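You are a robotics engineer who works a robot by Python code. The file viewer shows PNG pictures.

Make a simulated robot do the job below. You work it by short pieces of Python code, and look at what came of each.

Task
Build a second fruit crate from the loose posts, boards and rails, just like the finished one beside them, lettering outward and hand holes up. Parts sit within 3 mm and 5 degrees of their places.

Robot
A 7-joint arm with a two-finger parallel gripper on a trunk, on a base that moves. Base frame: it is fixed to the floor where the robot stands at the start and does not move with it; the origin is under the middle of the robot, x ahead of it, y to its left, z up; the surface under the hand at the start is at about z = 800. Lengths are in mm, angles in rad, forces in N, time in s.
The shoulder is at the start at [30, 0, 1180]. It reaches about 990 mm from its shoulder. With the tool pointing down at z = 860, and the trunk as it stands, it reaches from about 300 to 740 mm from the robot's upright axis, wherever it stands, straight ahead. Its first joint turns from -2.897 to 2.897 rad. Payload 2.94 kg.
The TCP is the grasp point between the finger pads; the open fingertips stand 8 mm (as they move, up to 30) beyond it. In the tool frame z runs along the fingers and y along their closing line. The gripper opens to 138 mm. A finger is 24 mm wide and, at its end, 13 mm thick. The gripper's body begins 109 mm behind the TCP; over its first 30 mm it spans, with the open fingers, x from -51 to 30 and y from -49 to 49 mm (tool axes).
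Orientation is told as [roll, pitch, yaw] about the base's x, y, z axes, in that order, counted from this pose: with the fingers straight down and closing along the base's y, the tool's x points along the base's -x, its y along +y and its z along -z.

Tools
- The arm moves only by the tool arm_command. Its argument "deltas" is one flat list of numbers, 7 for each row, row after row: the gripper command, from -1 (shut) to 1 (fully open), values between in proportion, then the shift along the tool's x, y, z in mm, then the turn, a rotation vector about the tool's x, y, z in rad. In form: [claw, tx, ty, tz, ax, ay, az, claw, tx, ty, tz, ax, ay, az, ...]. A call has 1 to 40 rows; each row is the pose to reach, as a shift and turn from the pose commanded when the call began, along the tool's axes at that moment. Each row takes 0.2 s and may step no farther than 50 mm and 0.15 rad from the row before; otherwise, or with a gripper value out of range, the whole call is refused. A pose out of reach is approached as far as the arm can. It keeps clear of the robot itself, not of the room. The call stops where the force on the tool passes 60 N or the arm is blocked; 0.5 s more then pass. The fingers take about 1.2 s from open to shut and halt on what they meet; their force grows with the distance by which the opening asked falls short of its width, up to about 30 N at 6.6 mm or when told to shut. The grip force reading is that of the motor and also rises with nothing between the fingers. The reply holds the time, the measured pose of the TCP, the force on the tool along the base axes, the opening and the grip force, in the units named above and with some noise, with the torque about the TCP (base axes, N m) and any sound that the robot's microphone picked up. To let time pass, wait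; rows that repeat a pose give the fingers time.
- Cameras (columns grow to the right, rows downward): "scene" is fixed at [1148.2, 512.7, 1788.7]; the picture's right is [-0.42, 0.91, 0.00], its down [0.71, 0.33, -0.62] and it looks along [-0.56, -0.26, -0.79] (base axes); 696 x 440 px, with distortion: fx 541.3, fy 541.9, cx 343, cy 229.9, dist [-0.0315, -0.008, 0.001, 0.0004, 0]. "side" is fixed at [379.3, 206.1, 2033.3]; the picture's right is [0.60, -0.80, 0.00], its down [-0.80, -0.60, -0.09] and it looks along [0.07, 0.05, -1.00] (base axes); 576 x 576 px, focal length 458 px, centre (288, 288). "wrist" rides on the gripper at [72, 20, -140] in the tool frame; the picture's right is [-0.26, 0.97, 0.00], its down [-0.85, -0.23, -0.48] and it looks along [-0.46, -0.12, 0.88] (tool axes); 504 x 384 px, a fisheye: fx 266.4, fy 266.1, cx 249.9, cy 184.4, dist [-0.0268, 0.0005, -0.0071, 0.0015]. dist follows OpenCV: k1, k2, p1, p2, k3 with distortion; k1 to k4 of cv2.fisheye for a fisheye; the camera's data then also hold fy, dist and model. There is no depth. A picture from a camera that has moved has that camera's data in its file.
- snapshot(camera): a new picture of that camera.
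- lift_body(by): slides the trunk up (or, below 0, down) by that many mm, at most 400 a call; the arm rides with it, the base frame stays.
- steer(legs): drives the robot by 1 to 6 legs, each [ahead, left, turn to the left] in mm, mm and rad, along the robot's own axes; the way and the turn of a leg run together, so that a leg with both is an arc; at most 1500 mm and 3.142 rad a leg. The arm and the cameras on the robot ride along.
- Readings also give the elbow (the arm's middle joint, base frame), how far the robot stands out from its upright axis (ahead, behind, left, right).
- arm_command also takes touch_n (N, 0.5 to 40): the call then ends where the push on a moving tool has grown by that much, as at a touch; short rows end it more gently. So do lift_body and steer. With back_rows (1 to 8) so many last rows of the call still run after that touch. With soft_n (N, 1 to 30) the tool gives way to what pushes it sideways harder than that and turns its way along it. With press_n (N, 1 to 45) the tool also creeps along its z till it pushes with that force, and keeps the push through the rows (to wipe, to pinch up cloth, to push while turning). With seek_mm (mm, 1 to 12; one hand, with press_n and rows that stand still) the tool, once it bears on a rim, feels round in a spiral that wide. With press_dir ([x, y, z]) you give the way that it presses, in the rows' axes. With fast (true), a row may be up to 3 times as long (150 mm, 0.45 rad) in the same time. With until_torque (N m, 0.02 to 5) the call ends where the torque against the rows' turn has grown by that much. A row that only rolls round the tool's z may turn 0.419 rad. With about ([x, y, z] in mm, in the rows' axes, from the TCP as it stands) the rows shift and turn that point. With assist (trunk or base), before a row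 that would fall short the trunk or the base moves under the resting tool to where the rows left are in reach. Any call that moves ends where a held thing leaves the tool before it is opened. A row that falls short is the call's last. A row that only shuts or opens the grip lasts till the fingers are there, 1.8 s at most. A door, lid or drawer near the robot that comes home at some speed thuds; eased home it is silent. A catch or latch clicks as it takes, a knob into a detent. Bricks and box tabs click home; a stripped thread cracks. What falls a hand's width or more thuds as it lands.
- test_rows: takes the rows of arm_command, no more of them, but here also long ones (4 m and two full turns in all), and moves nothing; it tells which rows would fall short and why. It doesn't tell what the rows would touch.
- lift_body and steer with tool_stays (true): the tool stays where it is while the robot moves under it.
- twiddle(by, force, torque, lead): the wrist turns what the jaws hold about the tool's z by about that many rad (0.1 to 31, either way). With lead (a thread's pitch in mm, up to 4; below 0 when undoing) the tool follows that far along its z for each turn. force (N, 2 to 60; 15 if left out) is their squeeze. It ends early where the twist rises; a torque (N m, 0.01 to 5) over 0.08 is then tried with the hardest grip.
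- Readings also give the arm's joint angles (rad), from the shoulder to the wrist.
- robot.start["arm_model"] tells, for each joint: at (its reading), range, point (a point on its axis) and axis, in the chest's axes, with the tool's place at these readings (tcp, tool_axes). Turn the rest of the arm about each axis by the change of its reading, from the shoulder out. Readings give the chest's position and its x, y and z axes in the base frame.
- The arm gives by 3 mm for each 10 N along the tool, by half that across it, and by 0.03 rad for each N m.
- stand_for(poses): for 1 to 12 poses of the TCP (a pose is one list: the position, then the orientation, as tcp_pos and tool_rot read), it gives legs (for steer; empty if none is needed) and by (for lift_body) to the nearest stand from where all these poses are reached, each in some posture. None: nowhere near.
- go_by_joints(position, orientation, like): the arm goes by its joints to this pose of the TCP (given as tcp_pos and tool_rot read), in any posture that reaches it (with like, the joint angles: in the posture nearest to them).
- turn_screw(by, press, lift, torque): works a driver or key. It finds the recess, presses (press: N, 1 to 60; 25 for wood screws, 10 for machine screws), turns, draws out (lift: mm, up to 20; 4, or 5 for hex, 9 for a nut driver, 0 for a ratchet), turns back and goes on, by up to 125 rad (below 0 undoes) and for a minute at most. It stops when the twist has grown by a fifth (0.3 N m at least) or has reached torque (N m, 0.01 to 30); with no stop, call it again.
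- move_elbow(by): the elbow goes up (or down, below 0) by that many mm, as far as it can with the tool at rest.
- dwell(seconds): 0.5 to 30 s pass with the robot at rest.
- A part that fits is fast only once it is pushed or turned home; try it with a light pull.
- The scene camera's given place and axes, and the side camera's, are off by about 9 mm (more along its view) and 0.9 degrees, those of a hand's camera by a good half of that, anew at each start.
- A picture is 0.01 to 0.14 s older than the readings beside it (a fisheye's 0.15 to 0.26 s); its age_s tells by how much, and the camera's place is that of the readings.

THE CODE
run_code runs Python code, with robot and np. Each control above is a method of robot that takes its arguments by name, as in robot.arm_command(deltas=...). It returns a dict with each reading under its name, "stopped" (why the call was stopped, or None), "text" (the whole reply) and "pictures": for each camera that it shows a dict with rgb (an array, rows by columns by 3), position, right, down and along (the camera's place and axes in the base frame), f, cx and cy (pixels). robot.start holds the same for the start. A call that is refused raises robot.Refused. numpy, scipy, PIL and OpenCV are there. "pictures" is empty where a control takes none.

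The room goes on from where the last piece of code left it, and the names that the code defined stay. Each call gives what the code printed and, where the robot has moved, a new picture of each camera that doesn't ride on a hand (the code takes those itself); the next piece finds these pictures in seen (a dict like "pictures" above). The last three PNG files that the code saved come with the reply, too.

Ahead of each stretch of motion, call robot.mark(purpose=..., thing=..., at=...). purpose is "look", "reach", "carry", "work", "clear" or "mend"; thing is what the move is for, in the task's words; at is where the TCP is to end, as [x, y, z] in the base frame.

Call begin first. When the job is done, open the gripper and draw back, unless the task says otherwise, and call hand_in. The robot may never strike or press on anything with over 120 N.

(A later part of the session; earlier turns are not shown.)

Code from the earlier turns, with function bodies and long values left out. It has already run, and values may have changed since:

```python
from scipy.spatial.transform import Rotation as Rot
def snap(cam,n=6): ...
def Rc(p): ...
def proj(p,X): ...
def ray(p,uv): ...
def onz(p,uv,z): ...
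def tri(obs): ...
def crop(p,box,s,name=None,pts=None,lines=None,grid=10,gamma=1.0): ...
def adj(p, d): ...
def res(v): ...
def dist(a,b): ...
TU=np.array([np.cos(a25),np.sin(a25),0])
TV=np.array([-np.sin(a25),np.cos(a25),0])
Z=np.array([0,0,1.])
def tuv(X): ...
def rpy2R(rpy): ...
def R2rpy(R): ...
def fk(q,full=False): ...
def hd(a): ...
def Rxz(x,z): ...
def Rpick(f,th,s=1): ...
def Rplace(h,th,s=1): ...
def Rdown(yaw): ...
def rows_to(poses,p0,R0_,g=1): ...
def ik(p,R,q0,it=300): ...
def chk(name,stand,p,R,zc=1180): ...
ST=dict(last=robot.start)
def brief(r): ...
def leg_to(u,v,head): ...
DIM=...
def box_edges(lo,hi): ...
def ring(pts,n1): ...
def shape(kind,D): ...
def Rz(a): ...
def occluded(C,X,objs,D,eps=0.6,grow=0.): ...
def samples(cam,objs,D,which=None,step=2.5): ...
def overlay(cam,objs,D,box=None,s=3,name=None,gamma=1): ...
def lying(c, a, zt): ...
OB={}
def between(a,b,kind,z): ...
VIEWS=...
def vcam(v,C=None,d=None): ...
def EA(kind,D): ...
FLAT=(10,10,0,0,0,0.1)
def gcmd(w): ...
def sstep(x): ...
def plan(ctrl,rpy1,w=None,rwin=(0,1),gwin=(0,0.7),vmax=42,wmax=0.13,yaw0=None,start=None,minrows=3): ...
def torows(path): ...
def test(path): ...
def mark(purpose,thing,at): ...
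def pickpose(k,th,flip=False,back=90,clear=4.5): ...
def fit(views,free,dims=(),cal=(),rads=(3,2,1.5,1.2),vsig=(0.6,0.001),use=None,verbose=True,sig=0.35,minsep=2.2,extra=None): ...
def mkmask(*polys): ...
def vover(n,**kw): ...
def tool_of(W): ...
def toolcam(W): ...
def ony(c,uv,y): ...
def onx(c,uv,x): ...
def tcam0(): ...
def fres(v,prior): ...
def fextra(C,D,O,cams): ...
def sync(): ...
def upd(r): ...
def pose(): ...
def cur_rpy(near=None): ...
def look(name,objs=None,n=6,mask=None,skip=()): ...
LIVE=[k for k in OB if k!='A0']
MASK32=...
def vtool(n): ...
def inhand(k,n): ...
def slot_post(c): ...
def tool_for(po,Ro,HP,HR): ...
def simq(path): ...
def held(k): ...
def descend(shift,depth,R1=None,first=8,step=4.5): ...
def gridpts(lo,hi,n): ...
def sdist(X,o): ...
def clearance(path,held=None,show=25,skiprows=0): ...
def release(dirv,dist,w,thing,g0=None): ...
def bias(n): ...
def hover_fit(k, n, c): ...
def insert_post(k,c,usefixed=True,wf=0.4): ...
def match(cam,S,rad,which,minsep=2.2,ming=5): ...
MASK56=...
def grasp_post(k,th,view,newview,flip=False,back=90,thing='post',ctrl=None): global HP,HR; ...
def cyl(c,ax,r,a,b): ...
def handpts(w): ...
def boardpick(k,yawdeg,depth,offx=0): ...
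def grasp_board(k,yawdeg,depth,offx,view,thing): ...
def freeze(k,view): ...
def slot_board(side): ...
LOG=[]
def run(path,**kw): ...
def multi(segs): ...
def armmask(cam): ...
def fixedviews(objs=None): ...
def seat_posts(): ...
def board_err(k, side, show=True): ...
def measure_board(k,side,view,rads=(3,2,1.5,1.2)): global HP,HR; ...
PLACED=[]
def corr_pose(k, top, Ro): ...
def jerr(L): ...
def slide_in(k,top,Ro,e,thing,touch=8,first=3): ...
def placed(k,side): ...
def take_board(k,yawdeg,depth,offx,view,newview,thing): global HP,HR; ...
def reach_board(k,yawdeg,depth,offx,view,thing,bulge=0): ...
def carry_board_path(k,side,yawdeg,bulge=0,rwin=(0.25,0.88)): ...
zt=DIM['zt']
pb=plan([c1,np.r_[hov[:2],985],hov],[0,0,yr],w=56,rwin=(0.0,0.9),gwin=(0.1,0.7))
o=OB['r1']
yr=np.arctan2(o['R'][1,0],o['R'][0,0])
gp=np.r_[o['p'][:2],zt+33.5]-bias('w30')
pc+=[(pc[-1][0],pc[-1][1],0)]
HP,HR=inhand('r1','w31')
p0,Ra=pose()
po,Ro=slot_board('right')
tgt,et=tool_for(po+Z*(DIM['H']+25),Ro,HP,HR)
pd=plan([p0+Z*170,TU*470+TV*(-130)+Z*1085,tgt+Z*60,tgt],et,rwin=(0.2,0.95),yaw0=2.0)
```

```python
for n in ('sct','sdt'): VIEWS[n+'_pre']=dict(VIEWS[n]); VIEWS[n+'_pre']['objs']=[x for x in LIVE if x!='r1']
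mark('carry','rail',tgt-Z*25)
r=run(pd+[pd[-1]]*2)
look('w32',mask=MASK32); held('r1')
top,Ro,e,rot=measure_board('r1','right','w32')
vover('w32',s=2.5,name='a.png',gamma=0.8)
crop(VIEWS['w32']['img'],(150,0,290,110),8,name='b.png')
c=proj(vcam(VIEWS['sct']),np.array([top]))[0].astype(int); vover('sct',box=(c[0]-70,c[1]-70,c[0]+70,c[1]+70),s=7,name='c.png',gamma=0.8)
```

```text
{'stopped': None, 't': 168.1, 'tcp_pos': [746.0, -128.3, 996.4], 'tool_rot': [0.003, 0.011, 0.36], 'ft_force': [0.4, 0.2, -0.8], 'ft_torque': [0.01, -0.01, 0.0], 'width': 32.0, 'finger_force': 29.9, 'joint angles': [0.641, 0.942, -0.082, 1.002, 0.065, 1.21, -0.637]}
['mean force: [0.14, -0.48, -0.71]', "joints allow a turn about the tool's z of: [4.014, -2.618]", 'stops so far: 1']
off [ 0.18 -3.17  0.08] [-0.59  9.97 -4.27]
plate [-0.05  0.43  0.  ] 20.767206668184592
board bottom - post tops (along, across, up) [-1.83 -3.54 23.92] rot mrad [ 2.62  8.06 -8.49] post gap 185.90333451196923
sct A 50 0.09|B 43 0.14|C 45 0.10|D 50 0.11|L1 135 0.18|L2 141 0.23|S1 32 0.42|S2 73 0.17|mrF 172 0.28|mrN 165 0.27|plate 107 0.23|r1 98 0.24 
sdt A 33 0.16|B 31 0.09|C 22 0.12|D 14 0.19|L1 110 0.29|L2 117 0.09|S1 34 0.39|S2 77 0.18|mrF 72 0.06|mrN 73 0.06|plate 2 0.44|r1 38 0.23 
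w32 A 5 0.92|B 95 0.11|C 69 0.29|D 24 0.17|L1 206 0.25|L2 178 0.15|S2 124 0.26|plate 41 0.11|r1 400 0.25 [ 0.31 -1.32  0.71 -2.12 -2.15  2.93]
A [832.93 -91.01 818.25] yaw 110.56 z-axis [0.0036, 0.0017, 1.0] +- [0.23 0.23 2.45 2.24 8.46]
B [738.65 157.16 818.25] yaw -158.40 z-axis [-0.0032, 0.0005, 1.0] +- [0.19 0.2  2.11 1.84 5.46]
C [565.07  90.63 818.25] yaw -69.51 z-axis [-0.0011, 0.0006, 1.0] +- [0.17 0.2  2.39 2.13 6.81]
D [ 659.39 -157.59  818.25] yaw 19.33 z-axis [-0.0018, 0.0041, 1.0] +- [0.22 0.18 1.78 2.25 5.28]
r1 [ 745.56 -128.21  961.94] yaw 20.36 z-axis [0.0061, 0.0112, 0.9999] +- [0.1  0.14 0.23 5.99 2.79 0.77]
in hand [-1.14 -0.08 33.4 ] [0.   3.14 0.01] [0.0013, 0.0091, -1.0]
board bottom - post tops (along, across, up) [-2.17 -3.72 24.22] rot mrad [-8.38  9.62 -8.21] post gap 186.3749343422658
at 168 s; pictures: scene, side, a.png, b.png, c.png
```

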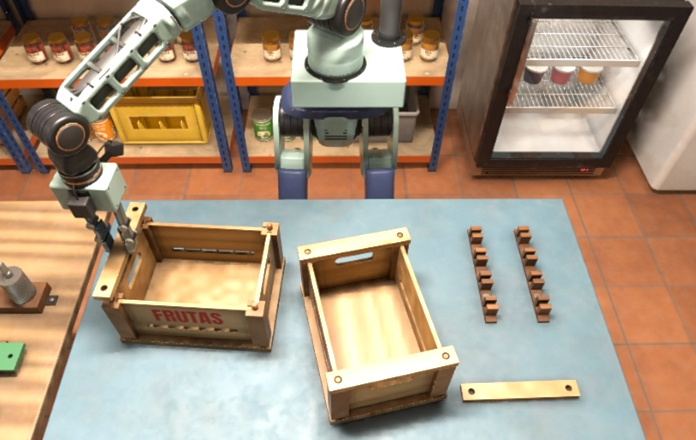

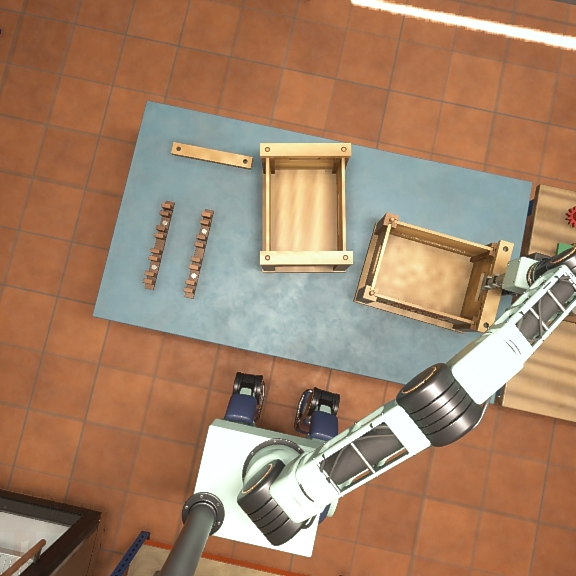

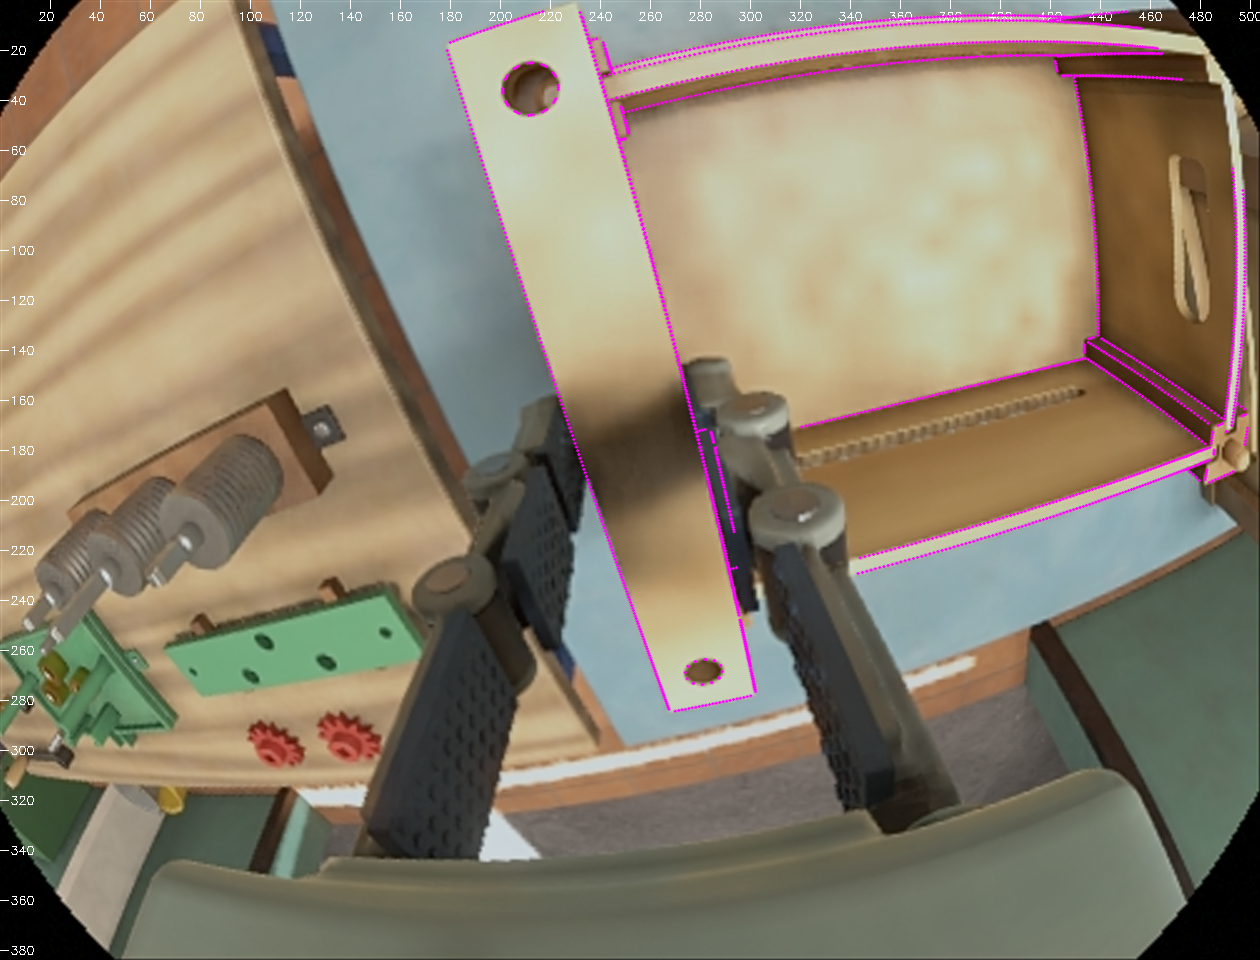

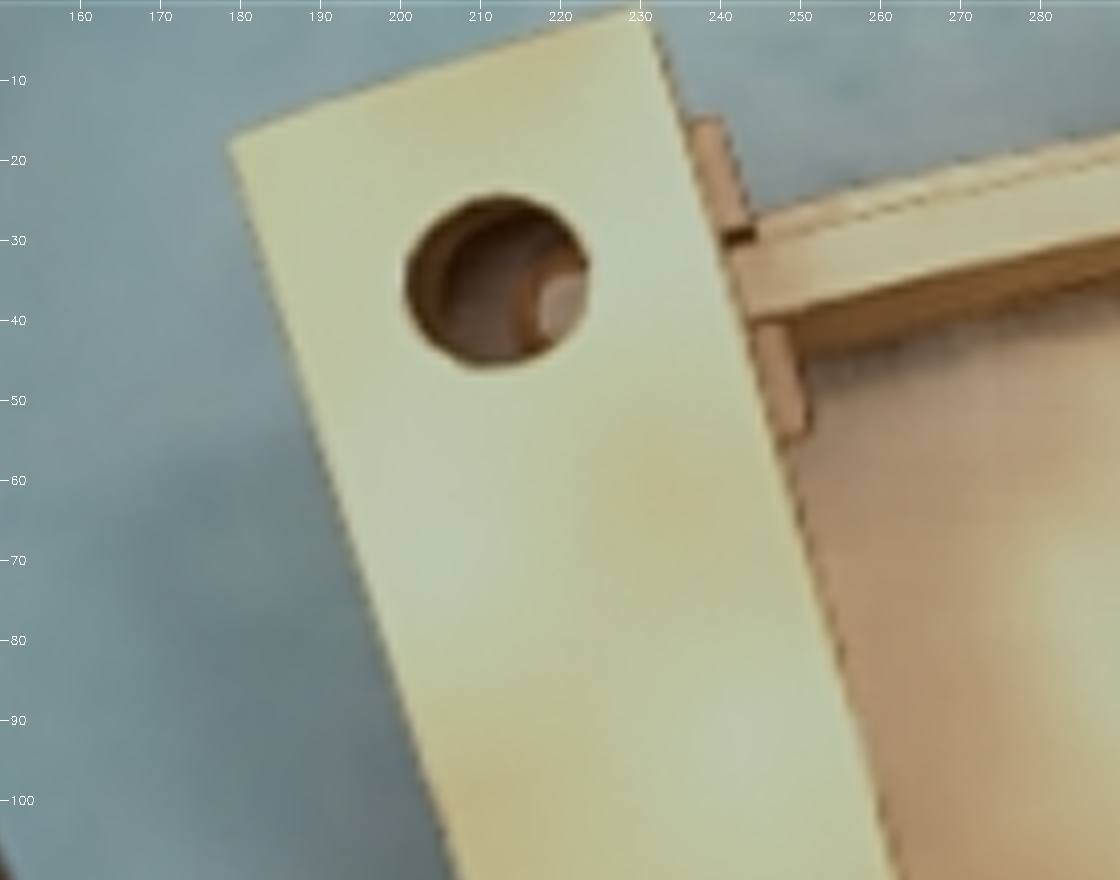

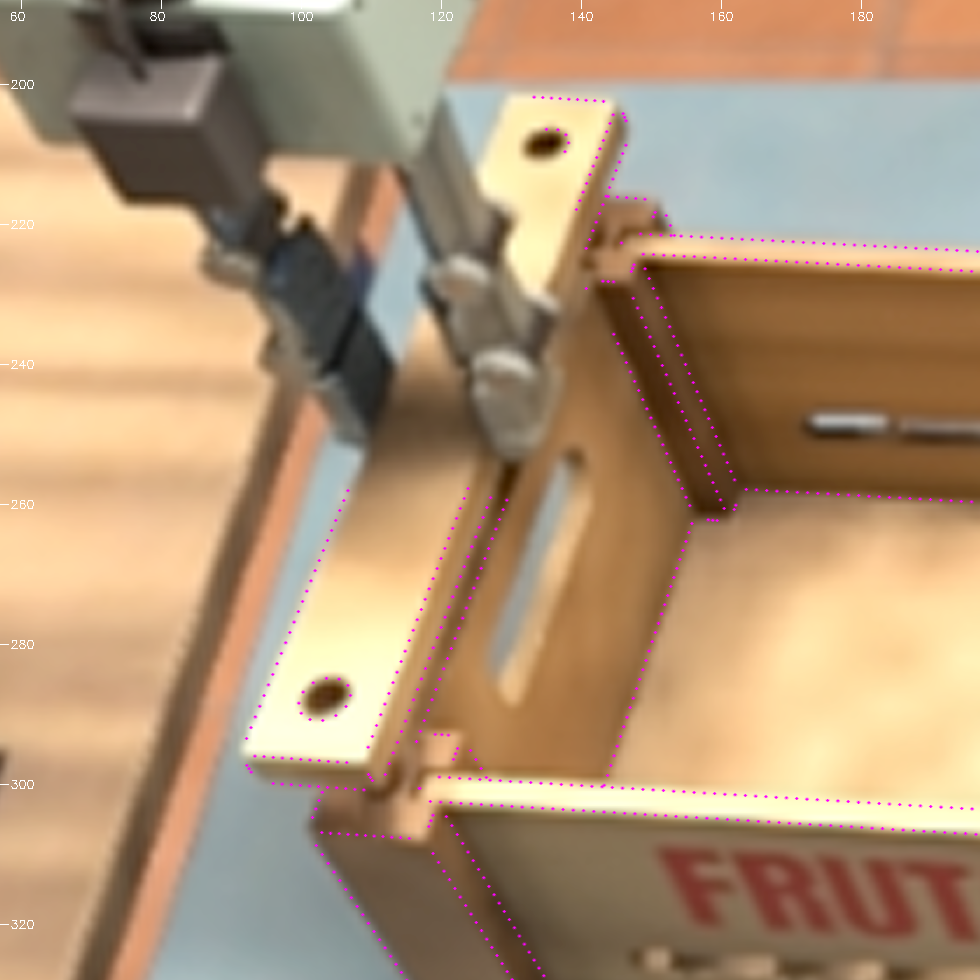

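```python
cam=vcam(VIEWS['w32'])
def pegring(k,h,r): 
    o=OB[k]; a=np.linspace(0,2*np.pi,25); return o['p']+(np.stack([r*np.cos(a),r*np.sin(a),np.full(25,DIM['H']+h)],1))@o['R'].T
crop(VIEWS['w32']['img'],(195,18,240,56),22,name='a.png',lines=[proj(cam,pegring('D',13,3.5)),proj(cam,pegring('D',10,6))],gamma=0.6)
cam29=vcam(VIEWS['w29'])
crop(VIEWS['w29']['img'],(208,22,253,60),22,name='b.png',lines=[proj(cam29,pegring('C',13,3.5)),proj(cam29,pegring('C',10,6))],gamma=1)
print(corr_pose('r1',top,Ro)[0])
```

```text
[0.51 3.87 0.  ]
at 168 s; pictures: a.png, b.png
```

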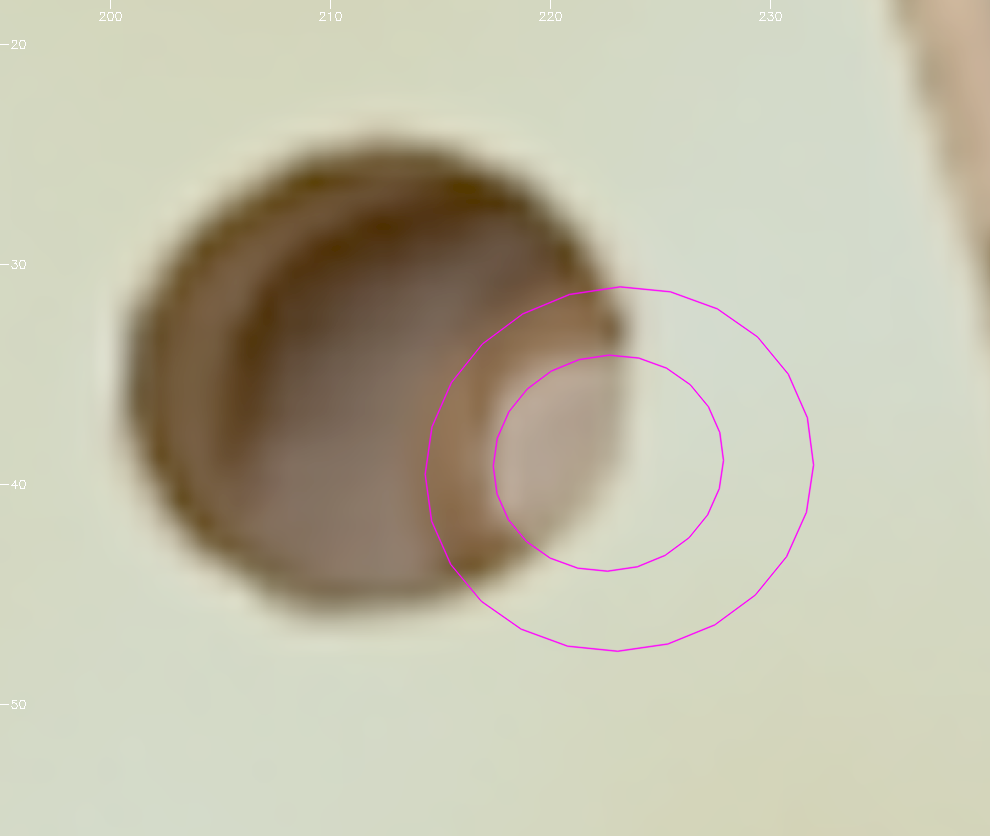

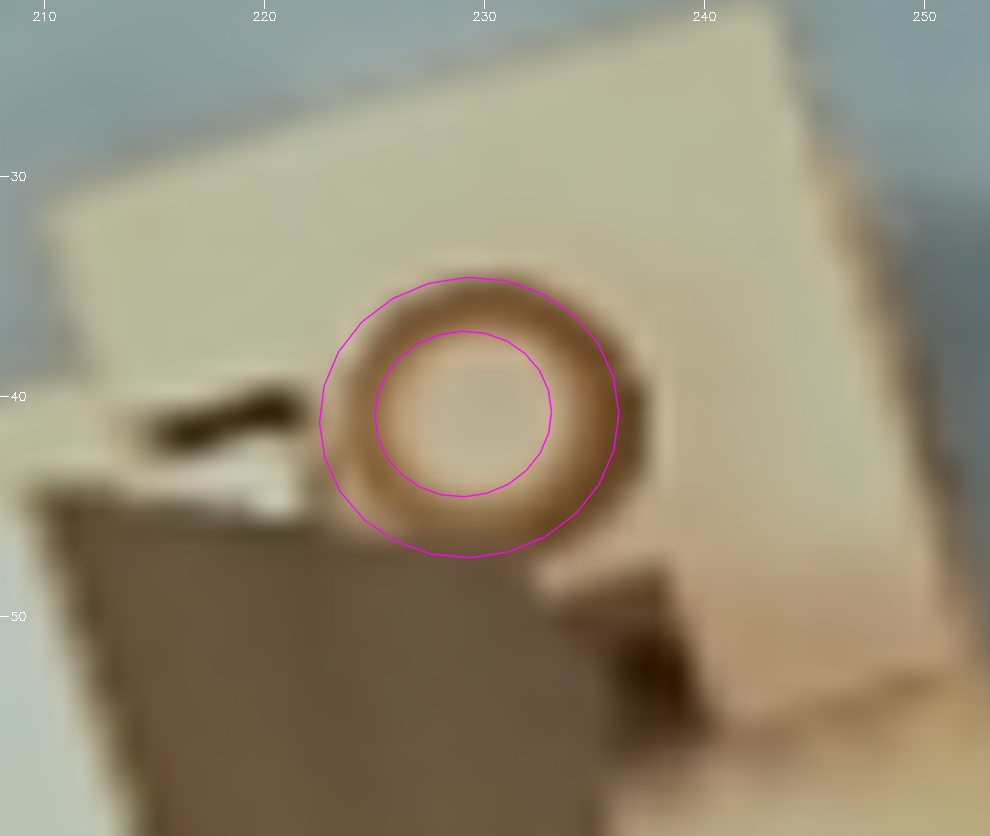

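```python
def set_rail(k,view,side,touch=8):
    global HP,HR
    p,R=vtool(view); x=HR[:,0]; z=np.cross(x,[0,np.sign(HR[1,1]),0]); z/=np.linalg.norm(z); HR=np.stack([x,np.cross(z,x),z],1)
    OB[k]=dict(kind='rail',p=p+R@HP,R=R@HR)
    top,Ro,e,rot=board_err(k,side)
    shift,R1=corr_pose(k,top,Ro); p0,Ra=pose(); w=ST['g']; depth=e[2]+4; first=6
    path=[(p0+shift-Z*first*0.4,R1,w),(p0+shift-Z*first,R1,w)]
    n=int(np.ceil((depth-first)/3.0))
    path+=[(p0+shift-Z*(first+(depth-first)*i/n),R1,w) for i in range(1,n+1)]
    mark('carry','rail',p0+shift-Z*e[2]); r=run(path,touch_n=touch); print('shift',shift,'went down',p0[2]-pose()[0][2],'of',e[2]); return r
r=set_rail('r1','w32','right')
look('w33',mask=MASK32); held('r1')
top,Ro,e,rot=measure_board('r1','right','w33')
vover('w33',s=2.5,name='a.png',gamma=0.8)
c=proj(vcam(VIEWS['sct']),np.array([top]))[0].astype(int); crop(VIEWS['sct']['img'],(c[0]-70,c[1]-70,c[0]+70,c[1]+70),7,name='c.png',gamma=0.8)
```

```text
board bottom - post tops (along, across, up) [-2.17 -3.72 24.22] rot mrad [ 0.71  9.58 -8.26] post gap 186.3749343422658
{'stopped': "stopped in row 10: the force on the tool changed by as much as was asked; the commanded pose now lies on the row's line, as far along as the tool got", 't': 170.9, 'tcp_pos': [746.3, -123.6, 973.5], 'tool_rot': [-0.004, 0.001, 0.368], 'ft_force': [0.4, 0.0, 1.0], 'ft_torque': [0.0, 0.0, 0.02], 'width': 32.0, 'finger_force': 29.8, 'joint angles': [0.635, 0.956, -0.077, 1.045, 0.065, 1.14, -0.641]}
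["joints allow a turn about the tool's z of: [4.014, -2.618]", 'stops so far: 1', "stopped in row 10: the force on the tool changed by as much as was asked; the commanded pose now lies on the row's line, as far along as the tool got"]
off [1.97 1.77 4.79] [-3.97 -2.49  0.93]
shift [0.4  4.15 0.  ] went down 23.431327400511805 of 24.219127356501076
plate [ 0.06 -0.48  0.  ] 20.77312479621326
board bottom - post tops (along, across, up) [1.03 0.8  0.66] rot mrad [-3.4   1.35  2.85] post gap 185.9033345119692
sct A 37 0.19|B 44 0.15|C 46 0.11|D 37 0.08|L1 132 0.17|L2 139 0.21|S1 17 0.43|S2 73 0.16|mrF 169 0.28|mrN 164 0.26|plate 109 0.25|r1 94 0.15 
sdt A 25 0.49|B 30 0.09|C 22 0.12|D 9 0.17|L1 109 0.29|L2 114 0.09|S1 23 0.35|S2 77 0.16|mrF 72 0.05|mrN 73 0.06|plate 2 0.44|r1 6 0.06 
w33 A 6 0.17|B 91 0.08|C 52 0.19|D 3 0.23|L1 210 0.60|L2 188 0.16|S2 45 0.21|plate 43 0.12|r1 364 0.24 [-0.04 -2.58 -0.36 -0.93 -2.84  1.1 ]
A [832.99 -91.49 818.25] yaw 111.20 z-axis [-0.0007, 0.0002, 1.0] +- [0.24 0.24 3.11 2.86 9.18]
B [738.43 157.02 818.25] yaw -158.82 z-axis [-0.0017, 0.0023, 1.0] +- [0.18 0.2  2.12 1.85 5.76]
C [565.04  90.55 818.25] yaw -69.39 z-axis [-0.0009, 0.0015, 1.0] +- [0.16 0.2  2.36 2.16 6.87]
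D [ 659.54 -157.58  818.25] yaw 20.36 z-axis [0.0012, 0.0019, 1.0] +- [ 0.28  0.25  3.16  3.01 12.74]
r1 [ 746.54 -123.05  938.72] yaw 20.94 z-axis [-0.0069, 0.0132, 0.9999] +- [0.1  0.14 0.24 5.99 2.9  0.78]
in hand [-1.1  -0.1  33.44] [-0.    3.14  0.01] [0.0036, 0.0091, -1.0]
board bottom - post tops (along, across, up) [0.71 1.18 0.99] rot mrad [-14.81  -1.71   2.01] post gap 185.32649556514707
at 171 s; pictures: scene, side, a.png, c.png
```

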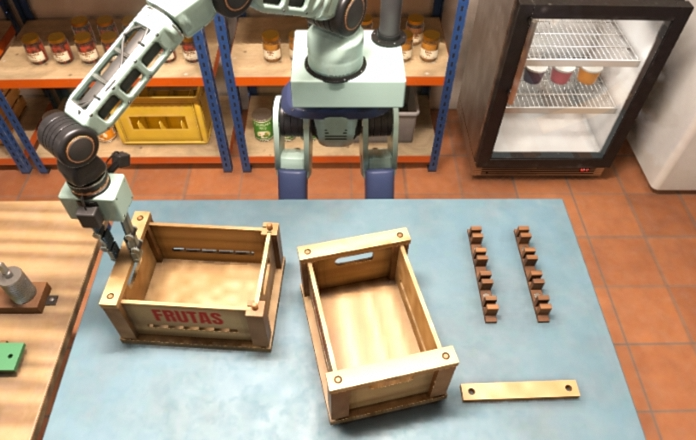

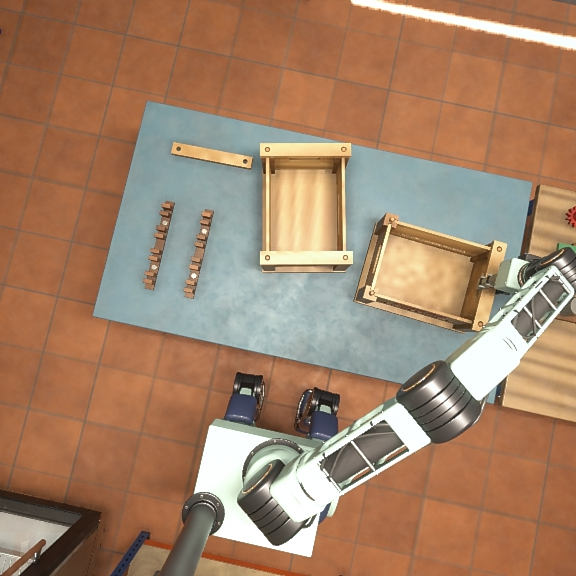

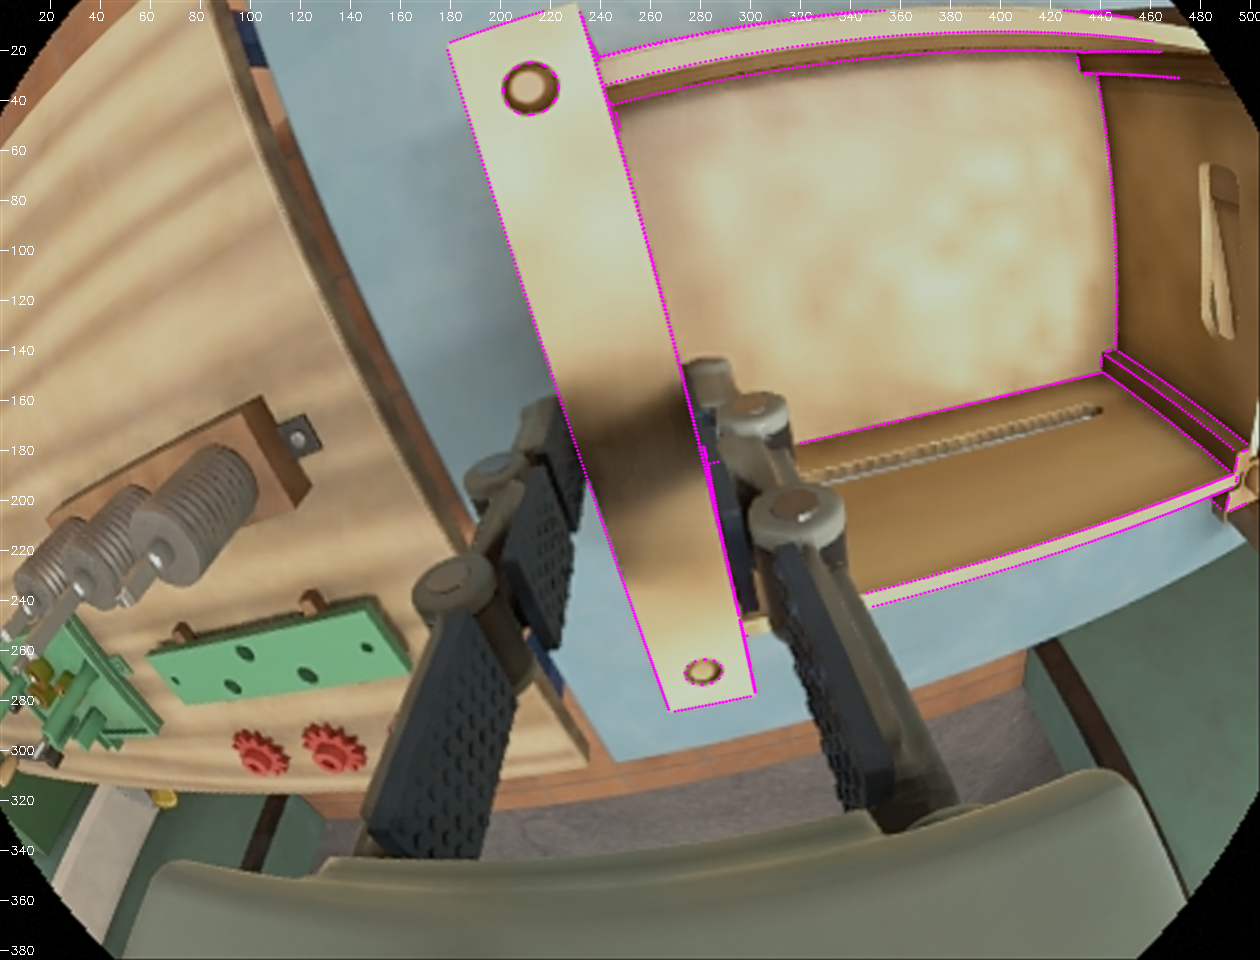

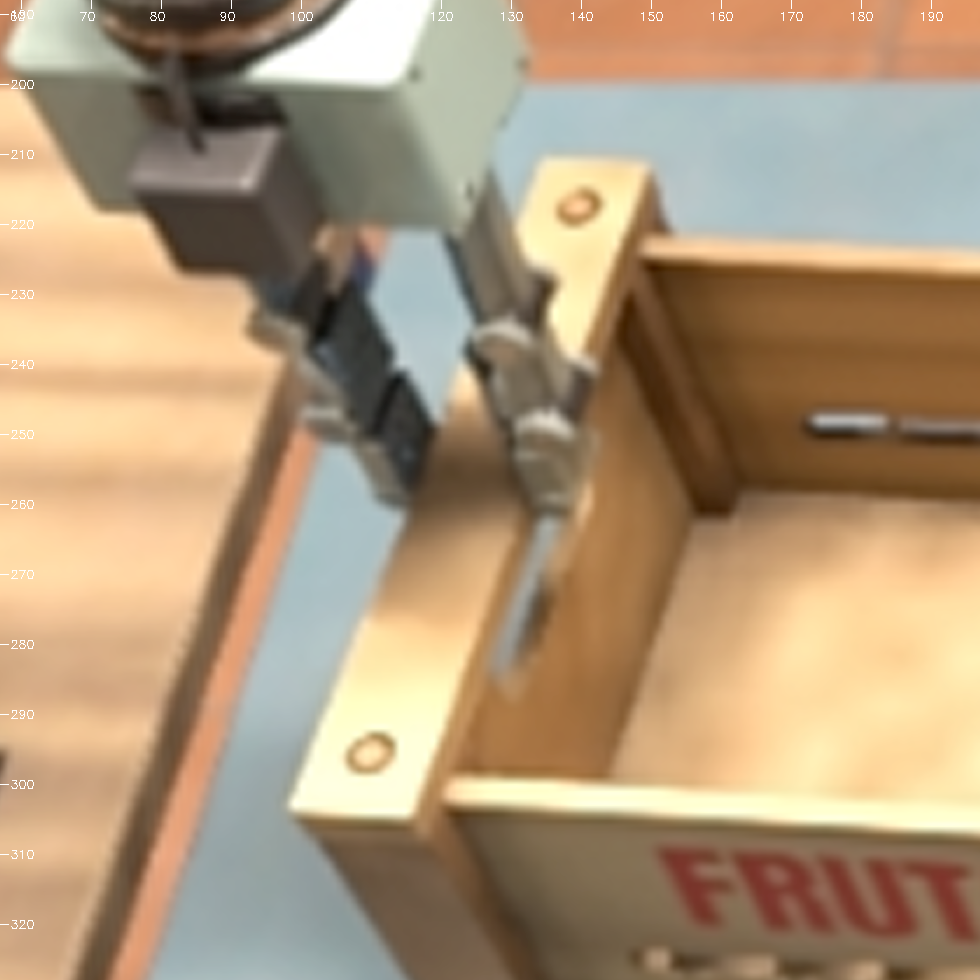

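```python
po,Ro=slot_board('right'); OB['r1']=dict(kind='rail',p=po+Z*(DIM['H']+0.8),R=Ro); PLACED.append('r1')
r=release(Z,62,56,'rail')
p0,Ra=pose(); leg=leg_to(155,180,25); print(leg)
x,y,h=ST['last']['robot x, y, heading']
mark('reach','rail',p0+TU*155+TV*180-np.array([x,y,0]))
r=upd(robot.steer(legs=[leg])); brief(r); print(tuv(np.r_[r['robot x, y, heading'][:2],0]))
fixedviews(); old={k:OB[k]['p'].copy() for k in ('plate','r1','r2')}
fit(['sct','sdt'],{'plate':FLAT,'r2':FLAT},use=['plate','r2'],rads=(2,1.5,1.2)); seat_posts()
print({k:OB[k]['p']-old[k] for k in old})
p0,Ra=pose(); e0=cur_rpy(0.36)
o=OB['r2']; yr=np.arctan2(o['R'][1,0],o['R'][0,0])
hov=np.r_[o['p'][:2],zt+33+45]; gp=np.r_[o['p'][:2],zt+33]
pb=plan([TU*760+TV*150+Z*1060,np.r_[hov[:2],1080]+TV*15,hov],[0,0,yr],w=56,rwin=(0.0,0.85),gwin=(0.1,0.7))
pc=plan([gp],[0,0,yr],start=(hov,np.array([0,0,yr])))
test(pb+pc); clearance(pb+pc,show=45); print(simq(pb+pc).round(2)[::2]); print(np.array([tuv(x[0])[0] for x in pb]).round(0)[::2])
```

```text
{'stopped': None, 't': 172.8, 'tcp_pos': [746.3, -122.2, 1033.5], 'tool_rot': [-0.004, -0.001, 0.368], 'ft_force': [0.7, -0.3, -0.8], 'ft_torque': [0.01, 0.03, 0.02], 'width': 55.8, 'finger_force': 0.1, 'joint angles': [0.634, 0.894, -0.079, 0.984, 0.061, 1.264, -0.635]}
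["joints allow a turn about the tool's z of: [4.014, -2.618]", 'stops so far: 1']
off [-0.72  0.74 -0.41] [-0.49 -1.19 -2.47]
[66.74658719300548, 202.7783554815771, -0.003667687001417619]
{'stopped': None, 't': 175.4, 'tcp_pos': [719.9, 89.9, 1033.7], 'tool_rot': [-0.004, 0.0, 0.368], 'ft_force': [1.0, -0.3, 0.8], 'ft_torque': [-0.01, 0.0, 0.01], 'width': 55.8, 'finger_force': 0.0, 'joint angles': [0.634, 0.894, -0.079, 0.984, 0.061, 1.264, -0.635]}
['stops so far: 1']
[[156.03 182.45   0.  ]]
sct plate 105 0.25|r2 168 0.21 
sdt plate 2 0.38|r2 63 0.13 
plate [699.25  -0.09 818.25] yaw 20.51 z-axis [0.0, 0.0, 1.0] +- [0.28 0.52 3.01]
r2 [628.04 649.87 800.68] yaw 116.16 z-axis [0.0, 0.0, 1.0] +- [0.13 0.14 1.53]
{'plate': array([0.16, 0.51, 0.  ]), 'r1': array([0., 0., 0.]), 'r2': array([-0.  , -0.01,  0.  ])}
24 rows: every row is in reach
('fing', 'r2') [(19, 37), (20, 28), (21, 15), (22, 12), (23, 12)]
('fing', 'table') [(20, 39), (21, 21), (22, 8), (23, 3)]
q end [-0.11  1.28  0.28  0.85 -0.31  1.05 -1.25] q min [-0.11  0.66 -0.08  0.85 -0.31  1.05 -1.26] q max [ 0.61  1.28  0.3   1.36  0.06  1.24 -0.58]
[[ 0.61  0.86 -0.08  1.04  0.06  1.24 -0.62]
 [ 0.5   0.76 -0.05  1.21  0.03  1.17 -0.59]
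 [ 0.39  0.69 -0.01  1.32  0.01  1.13 -0.58]
 [ 0.29  0.66  0.04  1.36 -0.03  1.12 -0.61]
 [ 0.19  0.68  0.1   1.34 -0.07  1.13 -0.67]
 [ 0.1   0.73  0.16  1.26 -0.12  1.16 -0.78]
 [ 0.03  0.81  0.22  1.16 -0.17  1.19 -0.92]
 [-0.03  0.91  0.27  1.04 -0.22  1.21 -1.08]
 [-0.08  1.06  0.3   0.92 -0.28  1.19 -1.26]
 [-0.1   1.18  0.29  0.88 -0.29  1.11 -1.25]
 [-0.1   1.21  0.28  0.87 -0.3   1.09 -1.25]
 [-0.11  1.27  0.28  0.85 -0.3   1.05 -1.25]]
[[ 696. -206. 1035.]
 [ 710. -133. 1040.]
 [ 727.  -53. 1045.]
 [ 746.   26. 1049.]
 [ 766.  104. 1050.]
 [ 786.  173. 1045.]
 [ 805.  230. 1033.]
 [ 822.  278. 1010.]
 [ 839.  317.  955.]
 [ 844.  324.  889.]]
at 175 s; pictures: scene, side
```

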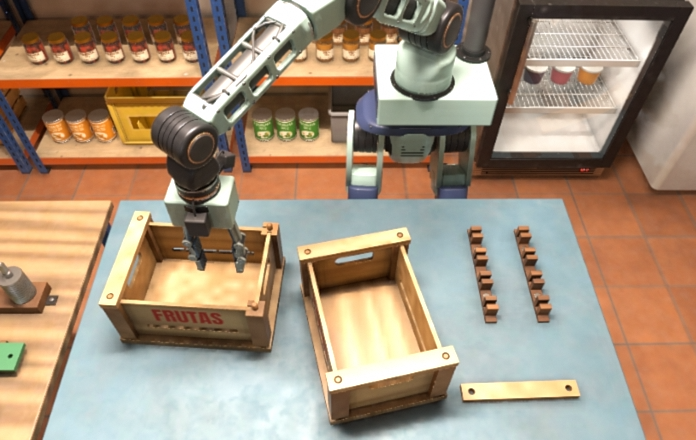

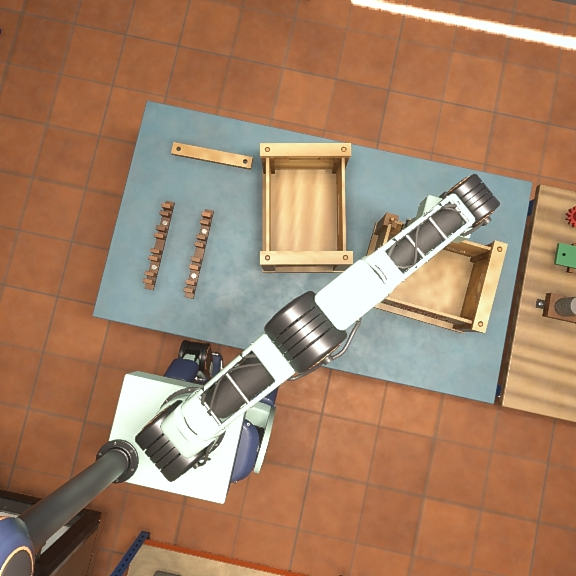

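```python
mark('reach','rail',gp)
r=run(pb+[pb[-1]]*2)
look('w34',mask=MASK56); fixedviews()
fit(['w34'],{},use=['r2','mrN','mrF'],vsig=(3,0.006),rads=(8,5,3,2))
fit(['sct','sdt','w34'],{'r2':FLAT},use=['r2','mrN','mrF'],vsig=(3,0.004),rads=(2,1.5,1.2))
print('bias',bias('w34'),Rot.from_matrix(vtool('w34')[1]@pose()[1].T).as_rotvec()*1e3)
vover('w34',s=2.5,name='a.png',gamma=0.8)
```

```text
{'stopped': None, 't': 179.8, 'tcp_pos': [625.9, 648.1, 879.0], 'tool_rot': [-0.003, 0.003, 2.029], 'ft_force': [-0.2, 0.6, -0.4], 'ft_torque': [0.03, -0.02, -0.02], 'width': 55.8, 'finger_force': 0.0, 'joint angles': [-0.101, 1.19, 0.283, 0.892, -0.3, 1.089, -1.246]}
['mean force: [0.43, 0.41, 0.03]', "joints allow a turn about the tool's z of: [4.712, -1.92]", 'stops so far: 1']
off [-1.03  0.79  0.72] [ 2.01 -3.99 -1.55]
w34 r2 340 0.17 [-0.04  0.53  0.06  6.33  5.47  2.47]
sct mrF 171 0.29|mrN 164 0.27|r2 117 0.16 
sdt mrF 72 0.05|mrN 73 0.06|r2 30 0.15 
w34 r2 341 0.19 [ 0.65 -0.33  0.02  3.21  2.8   0.2 ]
r2 [627.98 649.77 800.68] yaw 116.19 z-axis [0.0, 0.0, 1.0] +- [0.13 0.15 1.44]
bias [-0.93 -0.92 -0.43] [-3.65  1.89  1.12]
at 180 s; pictures: scene, side, a.png
```

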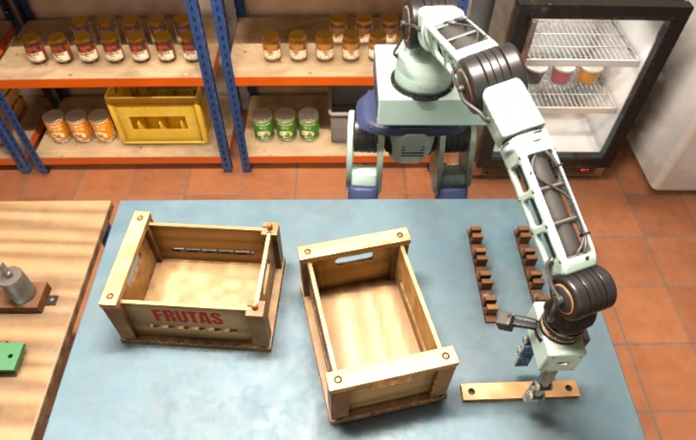

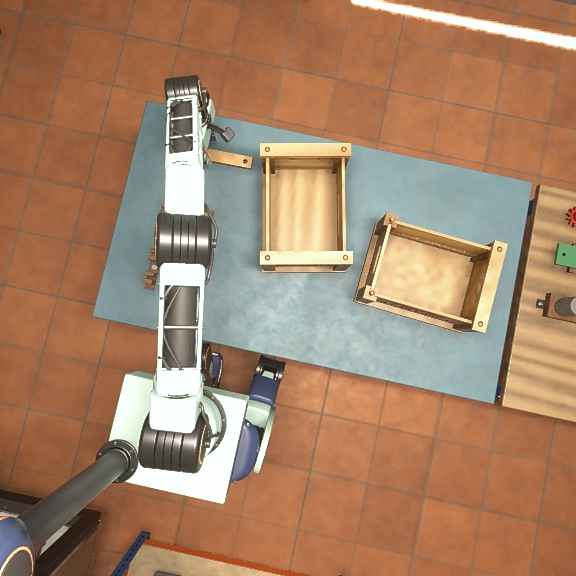

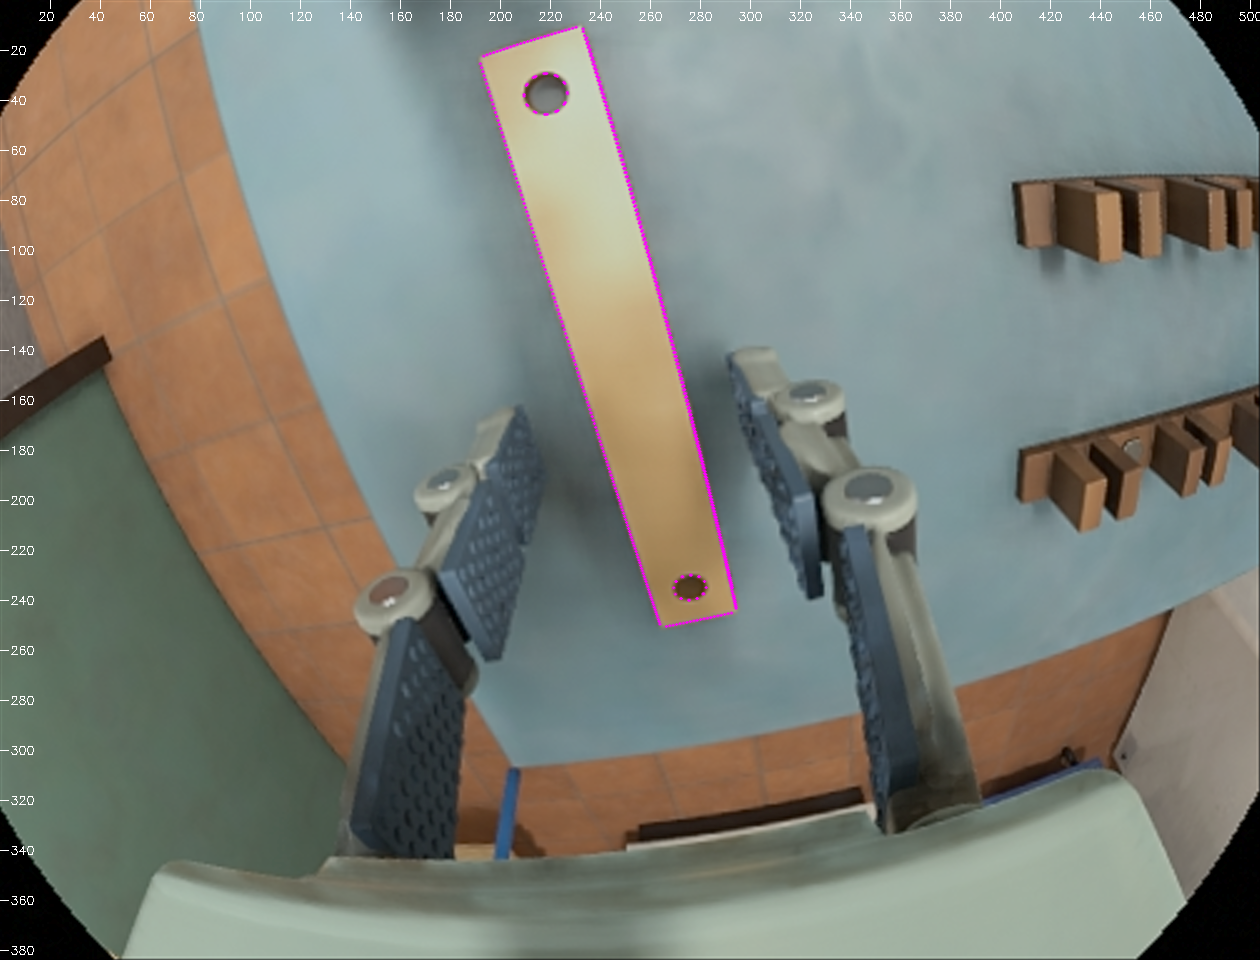

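```python
o=OB['r2']; yr=np.arctan2(o['R'][1,0],o['R'][0,0])
gp=np.r_[o['p'][:2],zt+33.5]-bias('w34')
pc=plan([np.r_[gp[:2],gp[2]+20],gp],[0,0,yr],w=48,vmax=22)
pc+=[(pc[-1][0],pc[-1][1],0)]
r=run(pc)
look('w35',mask=MASK32); fixedviews()
fit(['w35'],{},use=['r2'],vsig=(2,0.004),rads=(5,3,2))
fit(['sct','sdt','w35'],{'r2':FLAT},use=['r2','mrN','mrF'],vsig=(2,0.004),rads=(2,1.5,1.2))
HP,HR=inhand('r2','w35'); print(HP,HR.round(4).tolist())
vover('w35',s=2,name='a.png',gamma=0.8)
freeze('r2','w35'); OB['r2'].pop('tab',None)
p0,Ra=pose()
po,Ro=slot_board('left'); tgt,et=tool_for(po+Z*(DIM['H']+25),Ro,HP,HR); print(tgt,et)
pd=plan([p0+Z*130+TV*15,p0+Z*300+TV*30,TU*720+TV*130+Z*1075,tgt+Z*70,tgt],et,rwin=(0.2,0.95),yaw0=2.0)
test(pd); clearance(pd,held='r2',show=45); print(simq(pd).round(2)[::2]); print(np.array([tuv(x[0])[0] for x in pd]).round(0)[::2])
```

```text
{'stopped': None, 't': 181.8, 'tcp_pos': [629.6, 649.0, 835.2], 'tool_rot': [0.006, 0.0, 2.028], 'ft_force': [0.0, 0.9, -0.3], 'ft_torque': [-0.01, 0.01, 0.0], 'width': 31.9, 'finger_force': 30.0, 'joint angles': [-0.108, 1.286, 0.278, 0.822, -0.304, 1.07, -1.257]}
["joints allow a turn about the tool's z of: [4.712, -1.92]", 'stops so far: 1']
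off [-0.01 -0.83  1.03] [-5.96  5.48 -2.2 ]
w35 r2 402 0.20 [-0.03 -1.04  0.22  0.48  2.56  0.45]
sct mrF 171 0.28|mrN 164 0.26|r2 85 0.18 
sdt mrF 72 0.05|mrN 73 0.06|r2 25 0.17 
w35 r2 389 0.19 [ 0.37 -1.1   0.15  0.68  2.53  0.57]
r2 [627.63 649.59 800.68] yaw 116.19 z-axis [0.0, 0.0, 1.0] +- [0.17 0.21 1.84]
[-1.18 -0.09 34.26] [[-1.0, 0.0015, 0.0029], [0.0015, 0.9999, 0.0101], [-0.0029, 0.0101, -0.9999]]
[651.76 123.79 996.98] [0.01 0.   0.36]
20 rows: every row is in reach
('fing', 'table') [(0, 23)]
('held', 'mbody') [(0, 28), (1, 31), (2, 31), (3, 25), (4, 39)]
('held', 'table') [(0, 19)]
('held', 'mrF') [(3, 30), (4, 23), (5, 44)]
('held', 'B') [(17, 38), (18, 22), (19, 15)]
('held', 'C') [(17, 38), (18, 22), (19, 15)]
('fing', 'S2') [(18, 42), (19, 33)]
('fing', 'mrN') [(18, 45), (19, 42)]
('held', 'L1') [(18, 37), (19, 27)]
('held', 'L2') [(18, 37), (19, 27)]
('held', 'S2') [(18, 38), (19, 29)]
q end [ 0.59  0.71 -0.09  1.44  0.08  1.   -0.62] q min [-0.11  0.55 -0.09  0.84 -0.3   1.   -1.25] q max [ 0.59  1.25  0.3   1.52  0.08  1.24 -0.62]
[[-0.11  1.25  0.28  0.84 -0.3   1.09 -1.25]
 [-0.11  1.13  0.29  0.87 -0.29  1.18 -1.24]
 [-0.07  0.96  0.29  0.97 -0.25  1.24 -1.17]
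 [ 0.01  0.8   0.25  1.15 -0.19  1.23 -1.01]
 [ 0.11  0.67  0.2   1.31 -0.13  1.18 -0.88]
 [ 0.21  0.59  0.14  1.43 -0.08  1.14 -0.79]
 [ 0.31  0.55  0.08  1.5  -0.04  1.1  -0.74]
 [ 0.41  0.55  0.01  1.52 -0.    1.08 -0.69]
 [ 0.51  0.61 -0.05  1.49  0.04  1.06 -0.65]
 [ 0.58  0.69 -0.09  1.44  0.08  1.02 -0.62]]
[[ 845.  325.  854.]
 [ 842.  328.  928.]
 [ 827.  306. 1002.]
 [ 800.  254. 1046.]
 [ 771.  190. 1065.]
 [ 740.  117. 1070.]
 [ 711.   43. 1067.]
 [ 684.  -33. 1057.]
 [ 660. -107. 1039.]
 [ 644. -161. 1007.]]
at 182 s; pictures: scene, side, a.png
```

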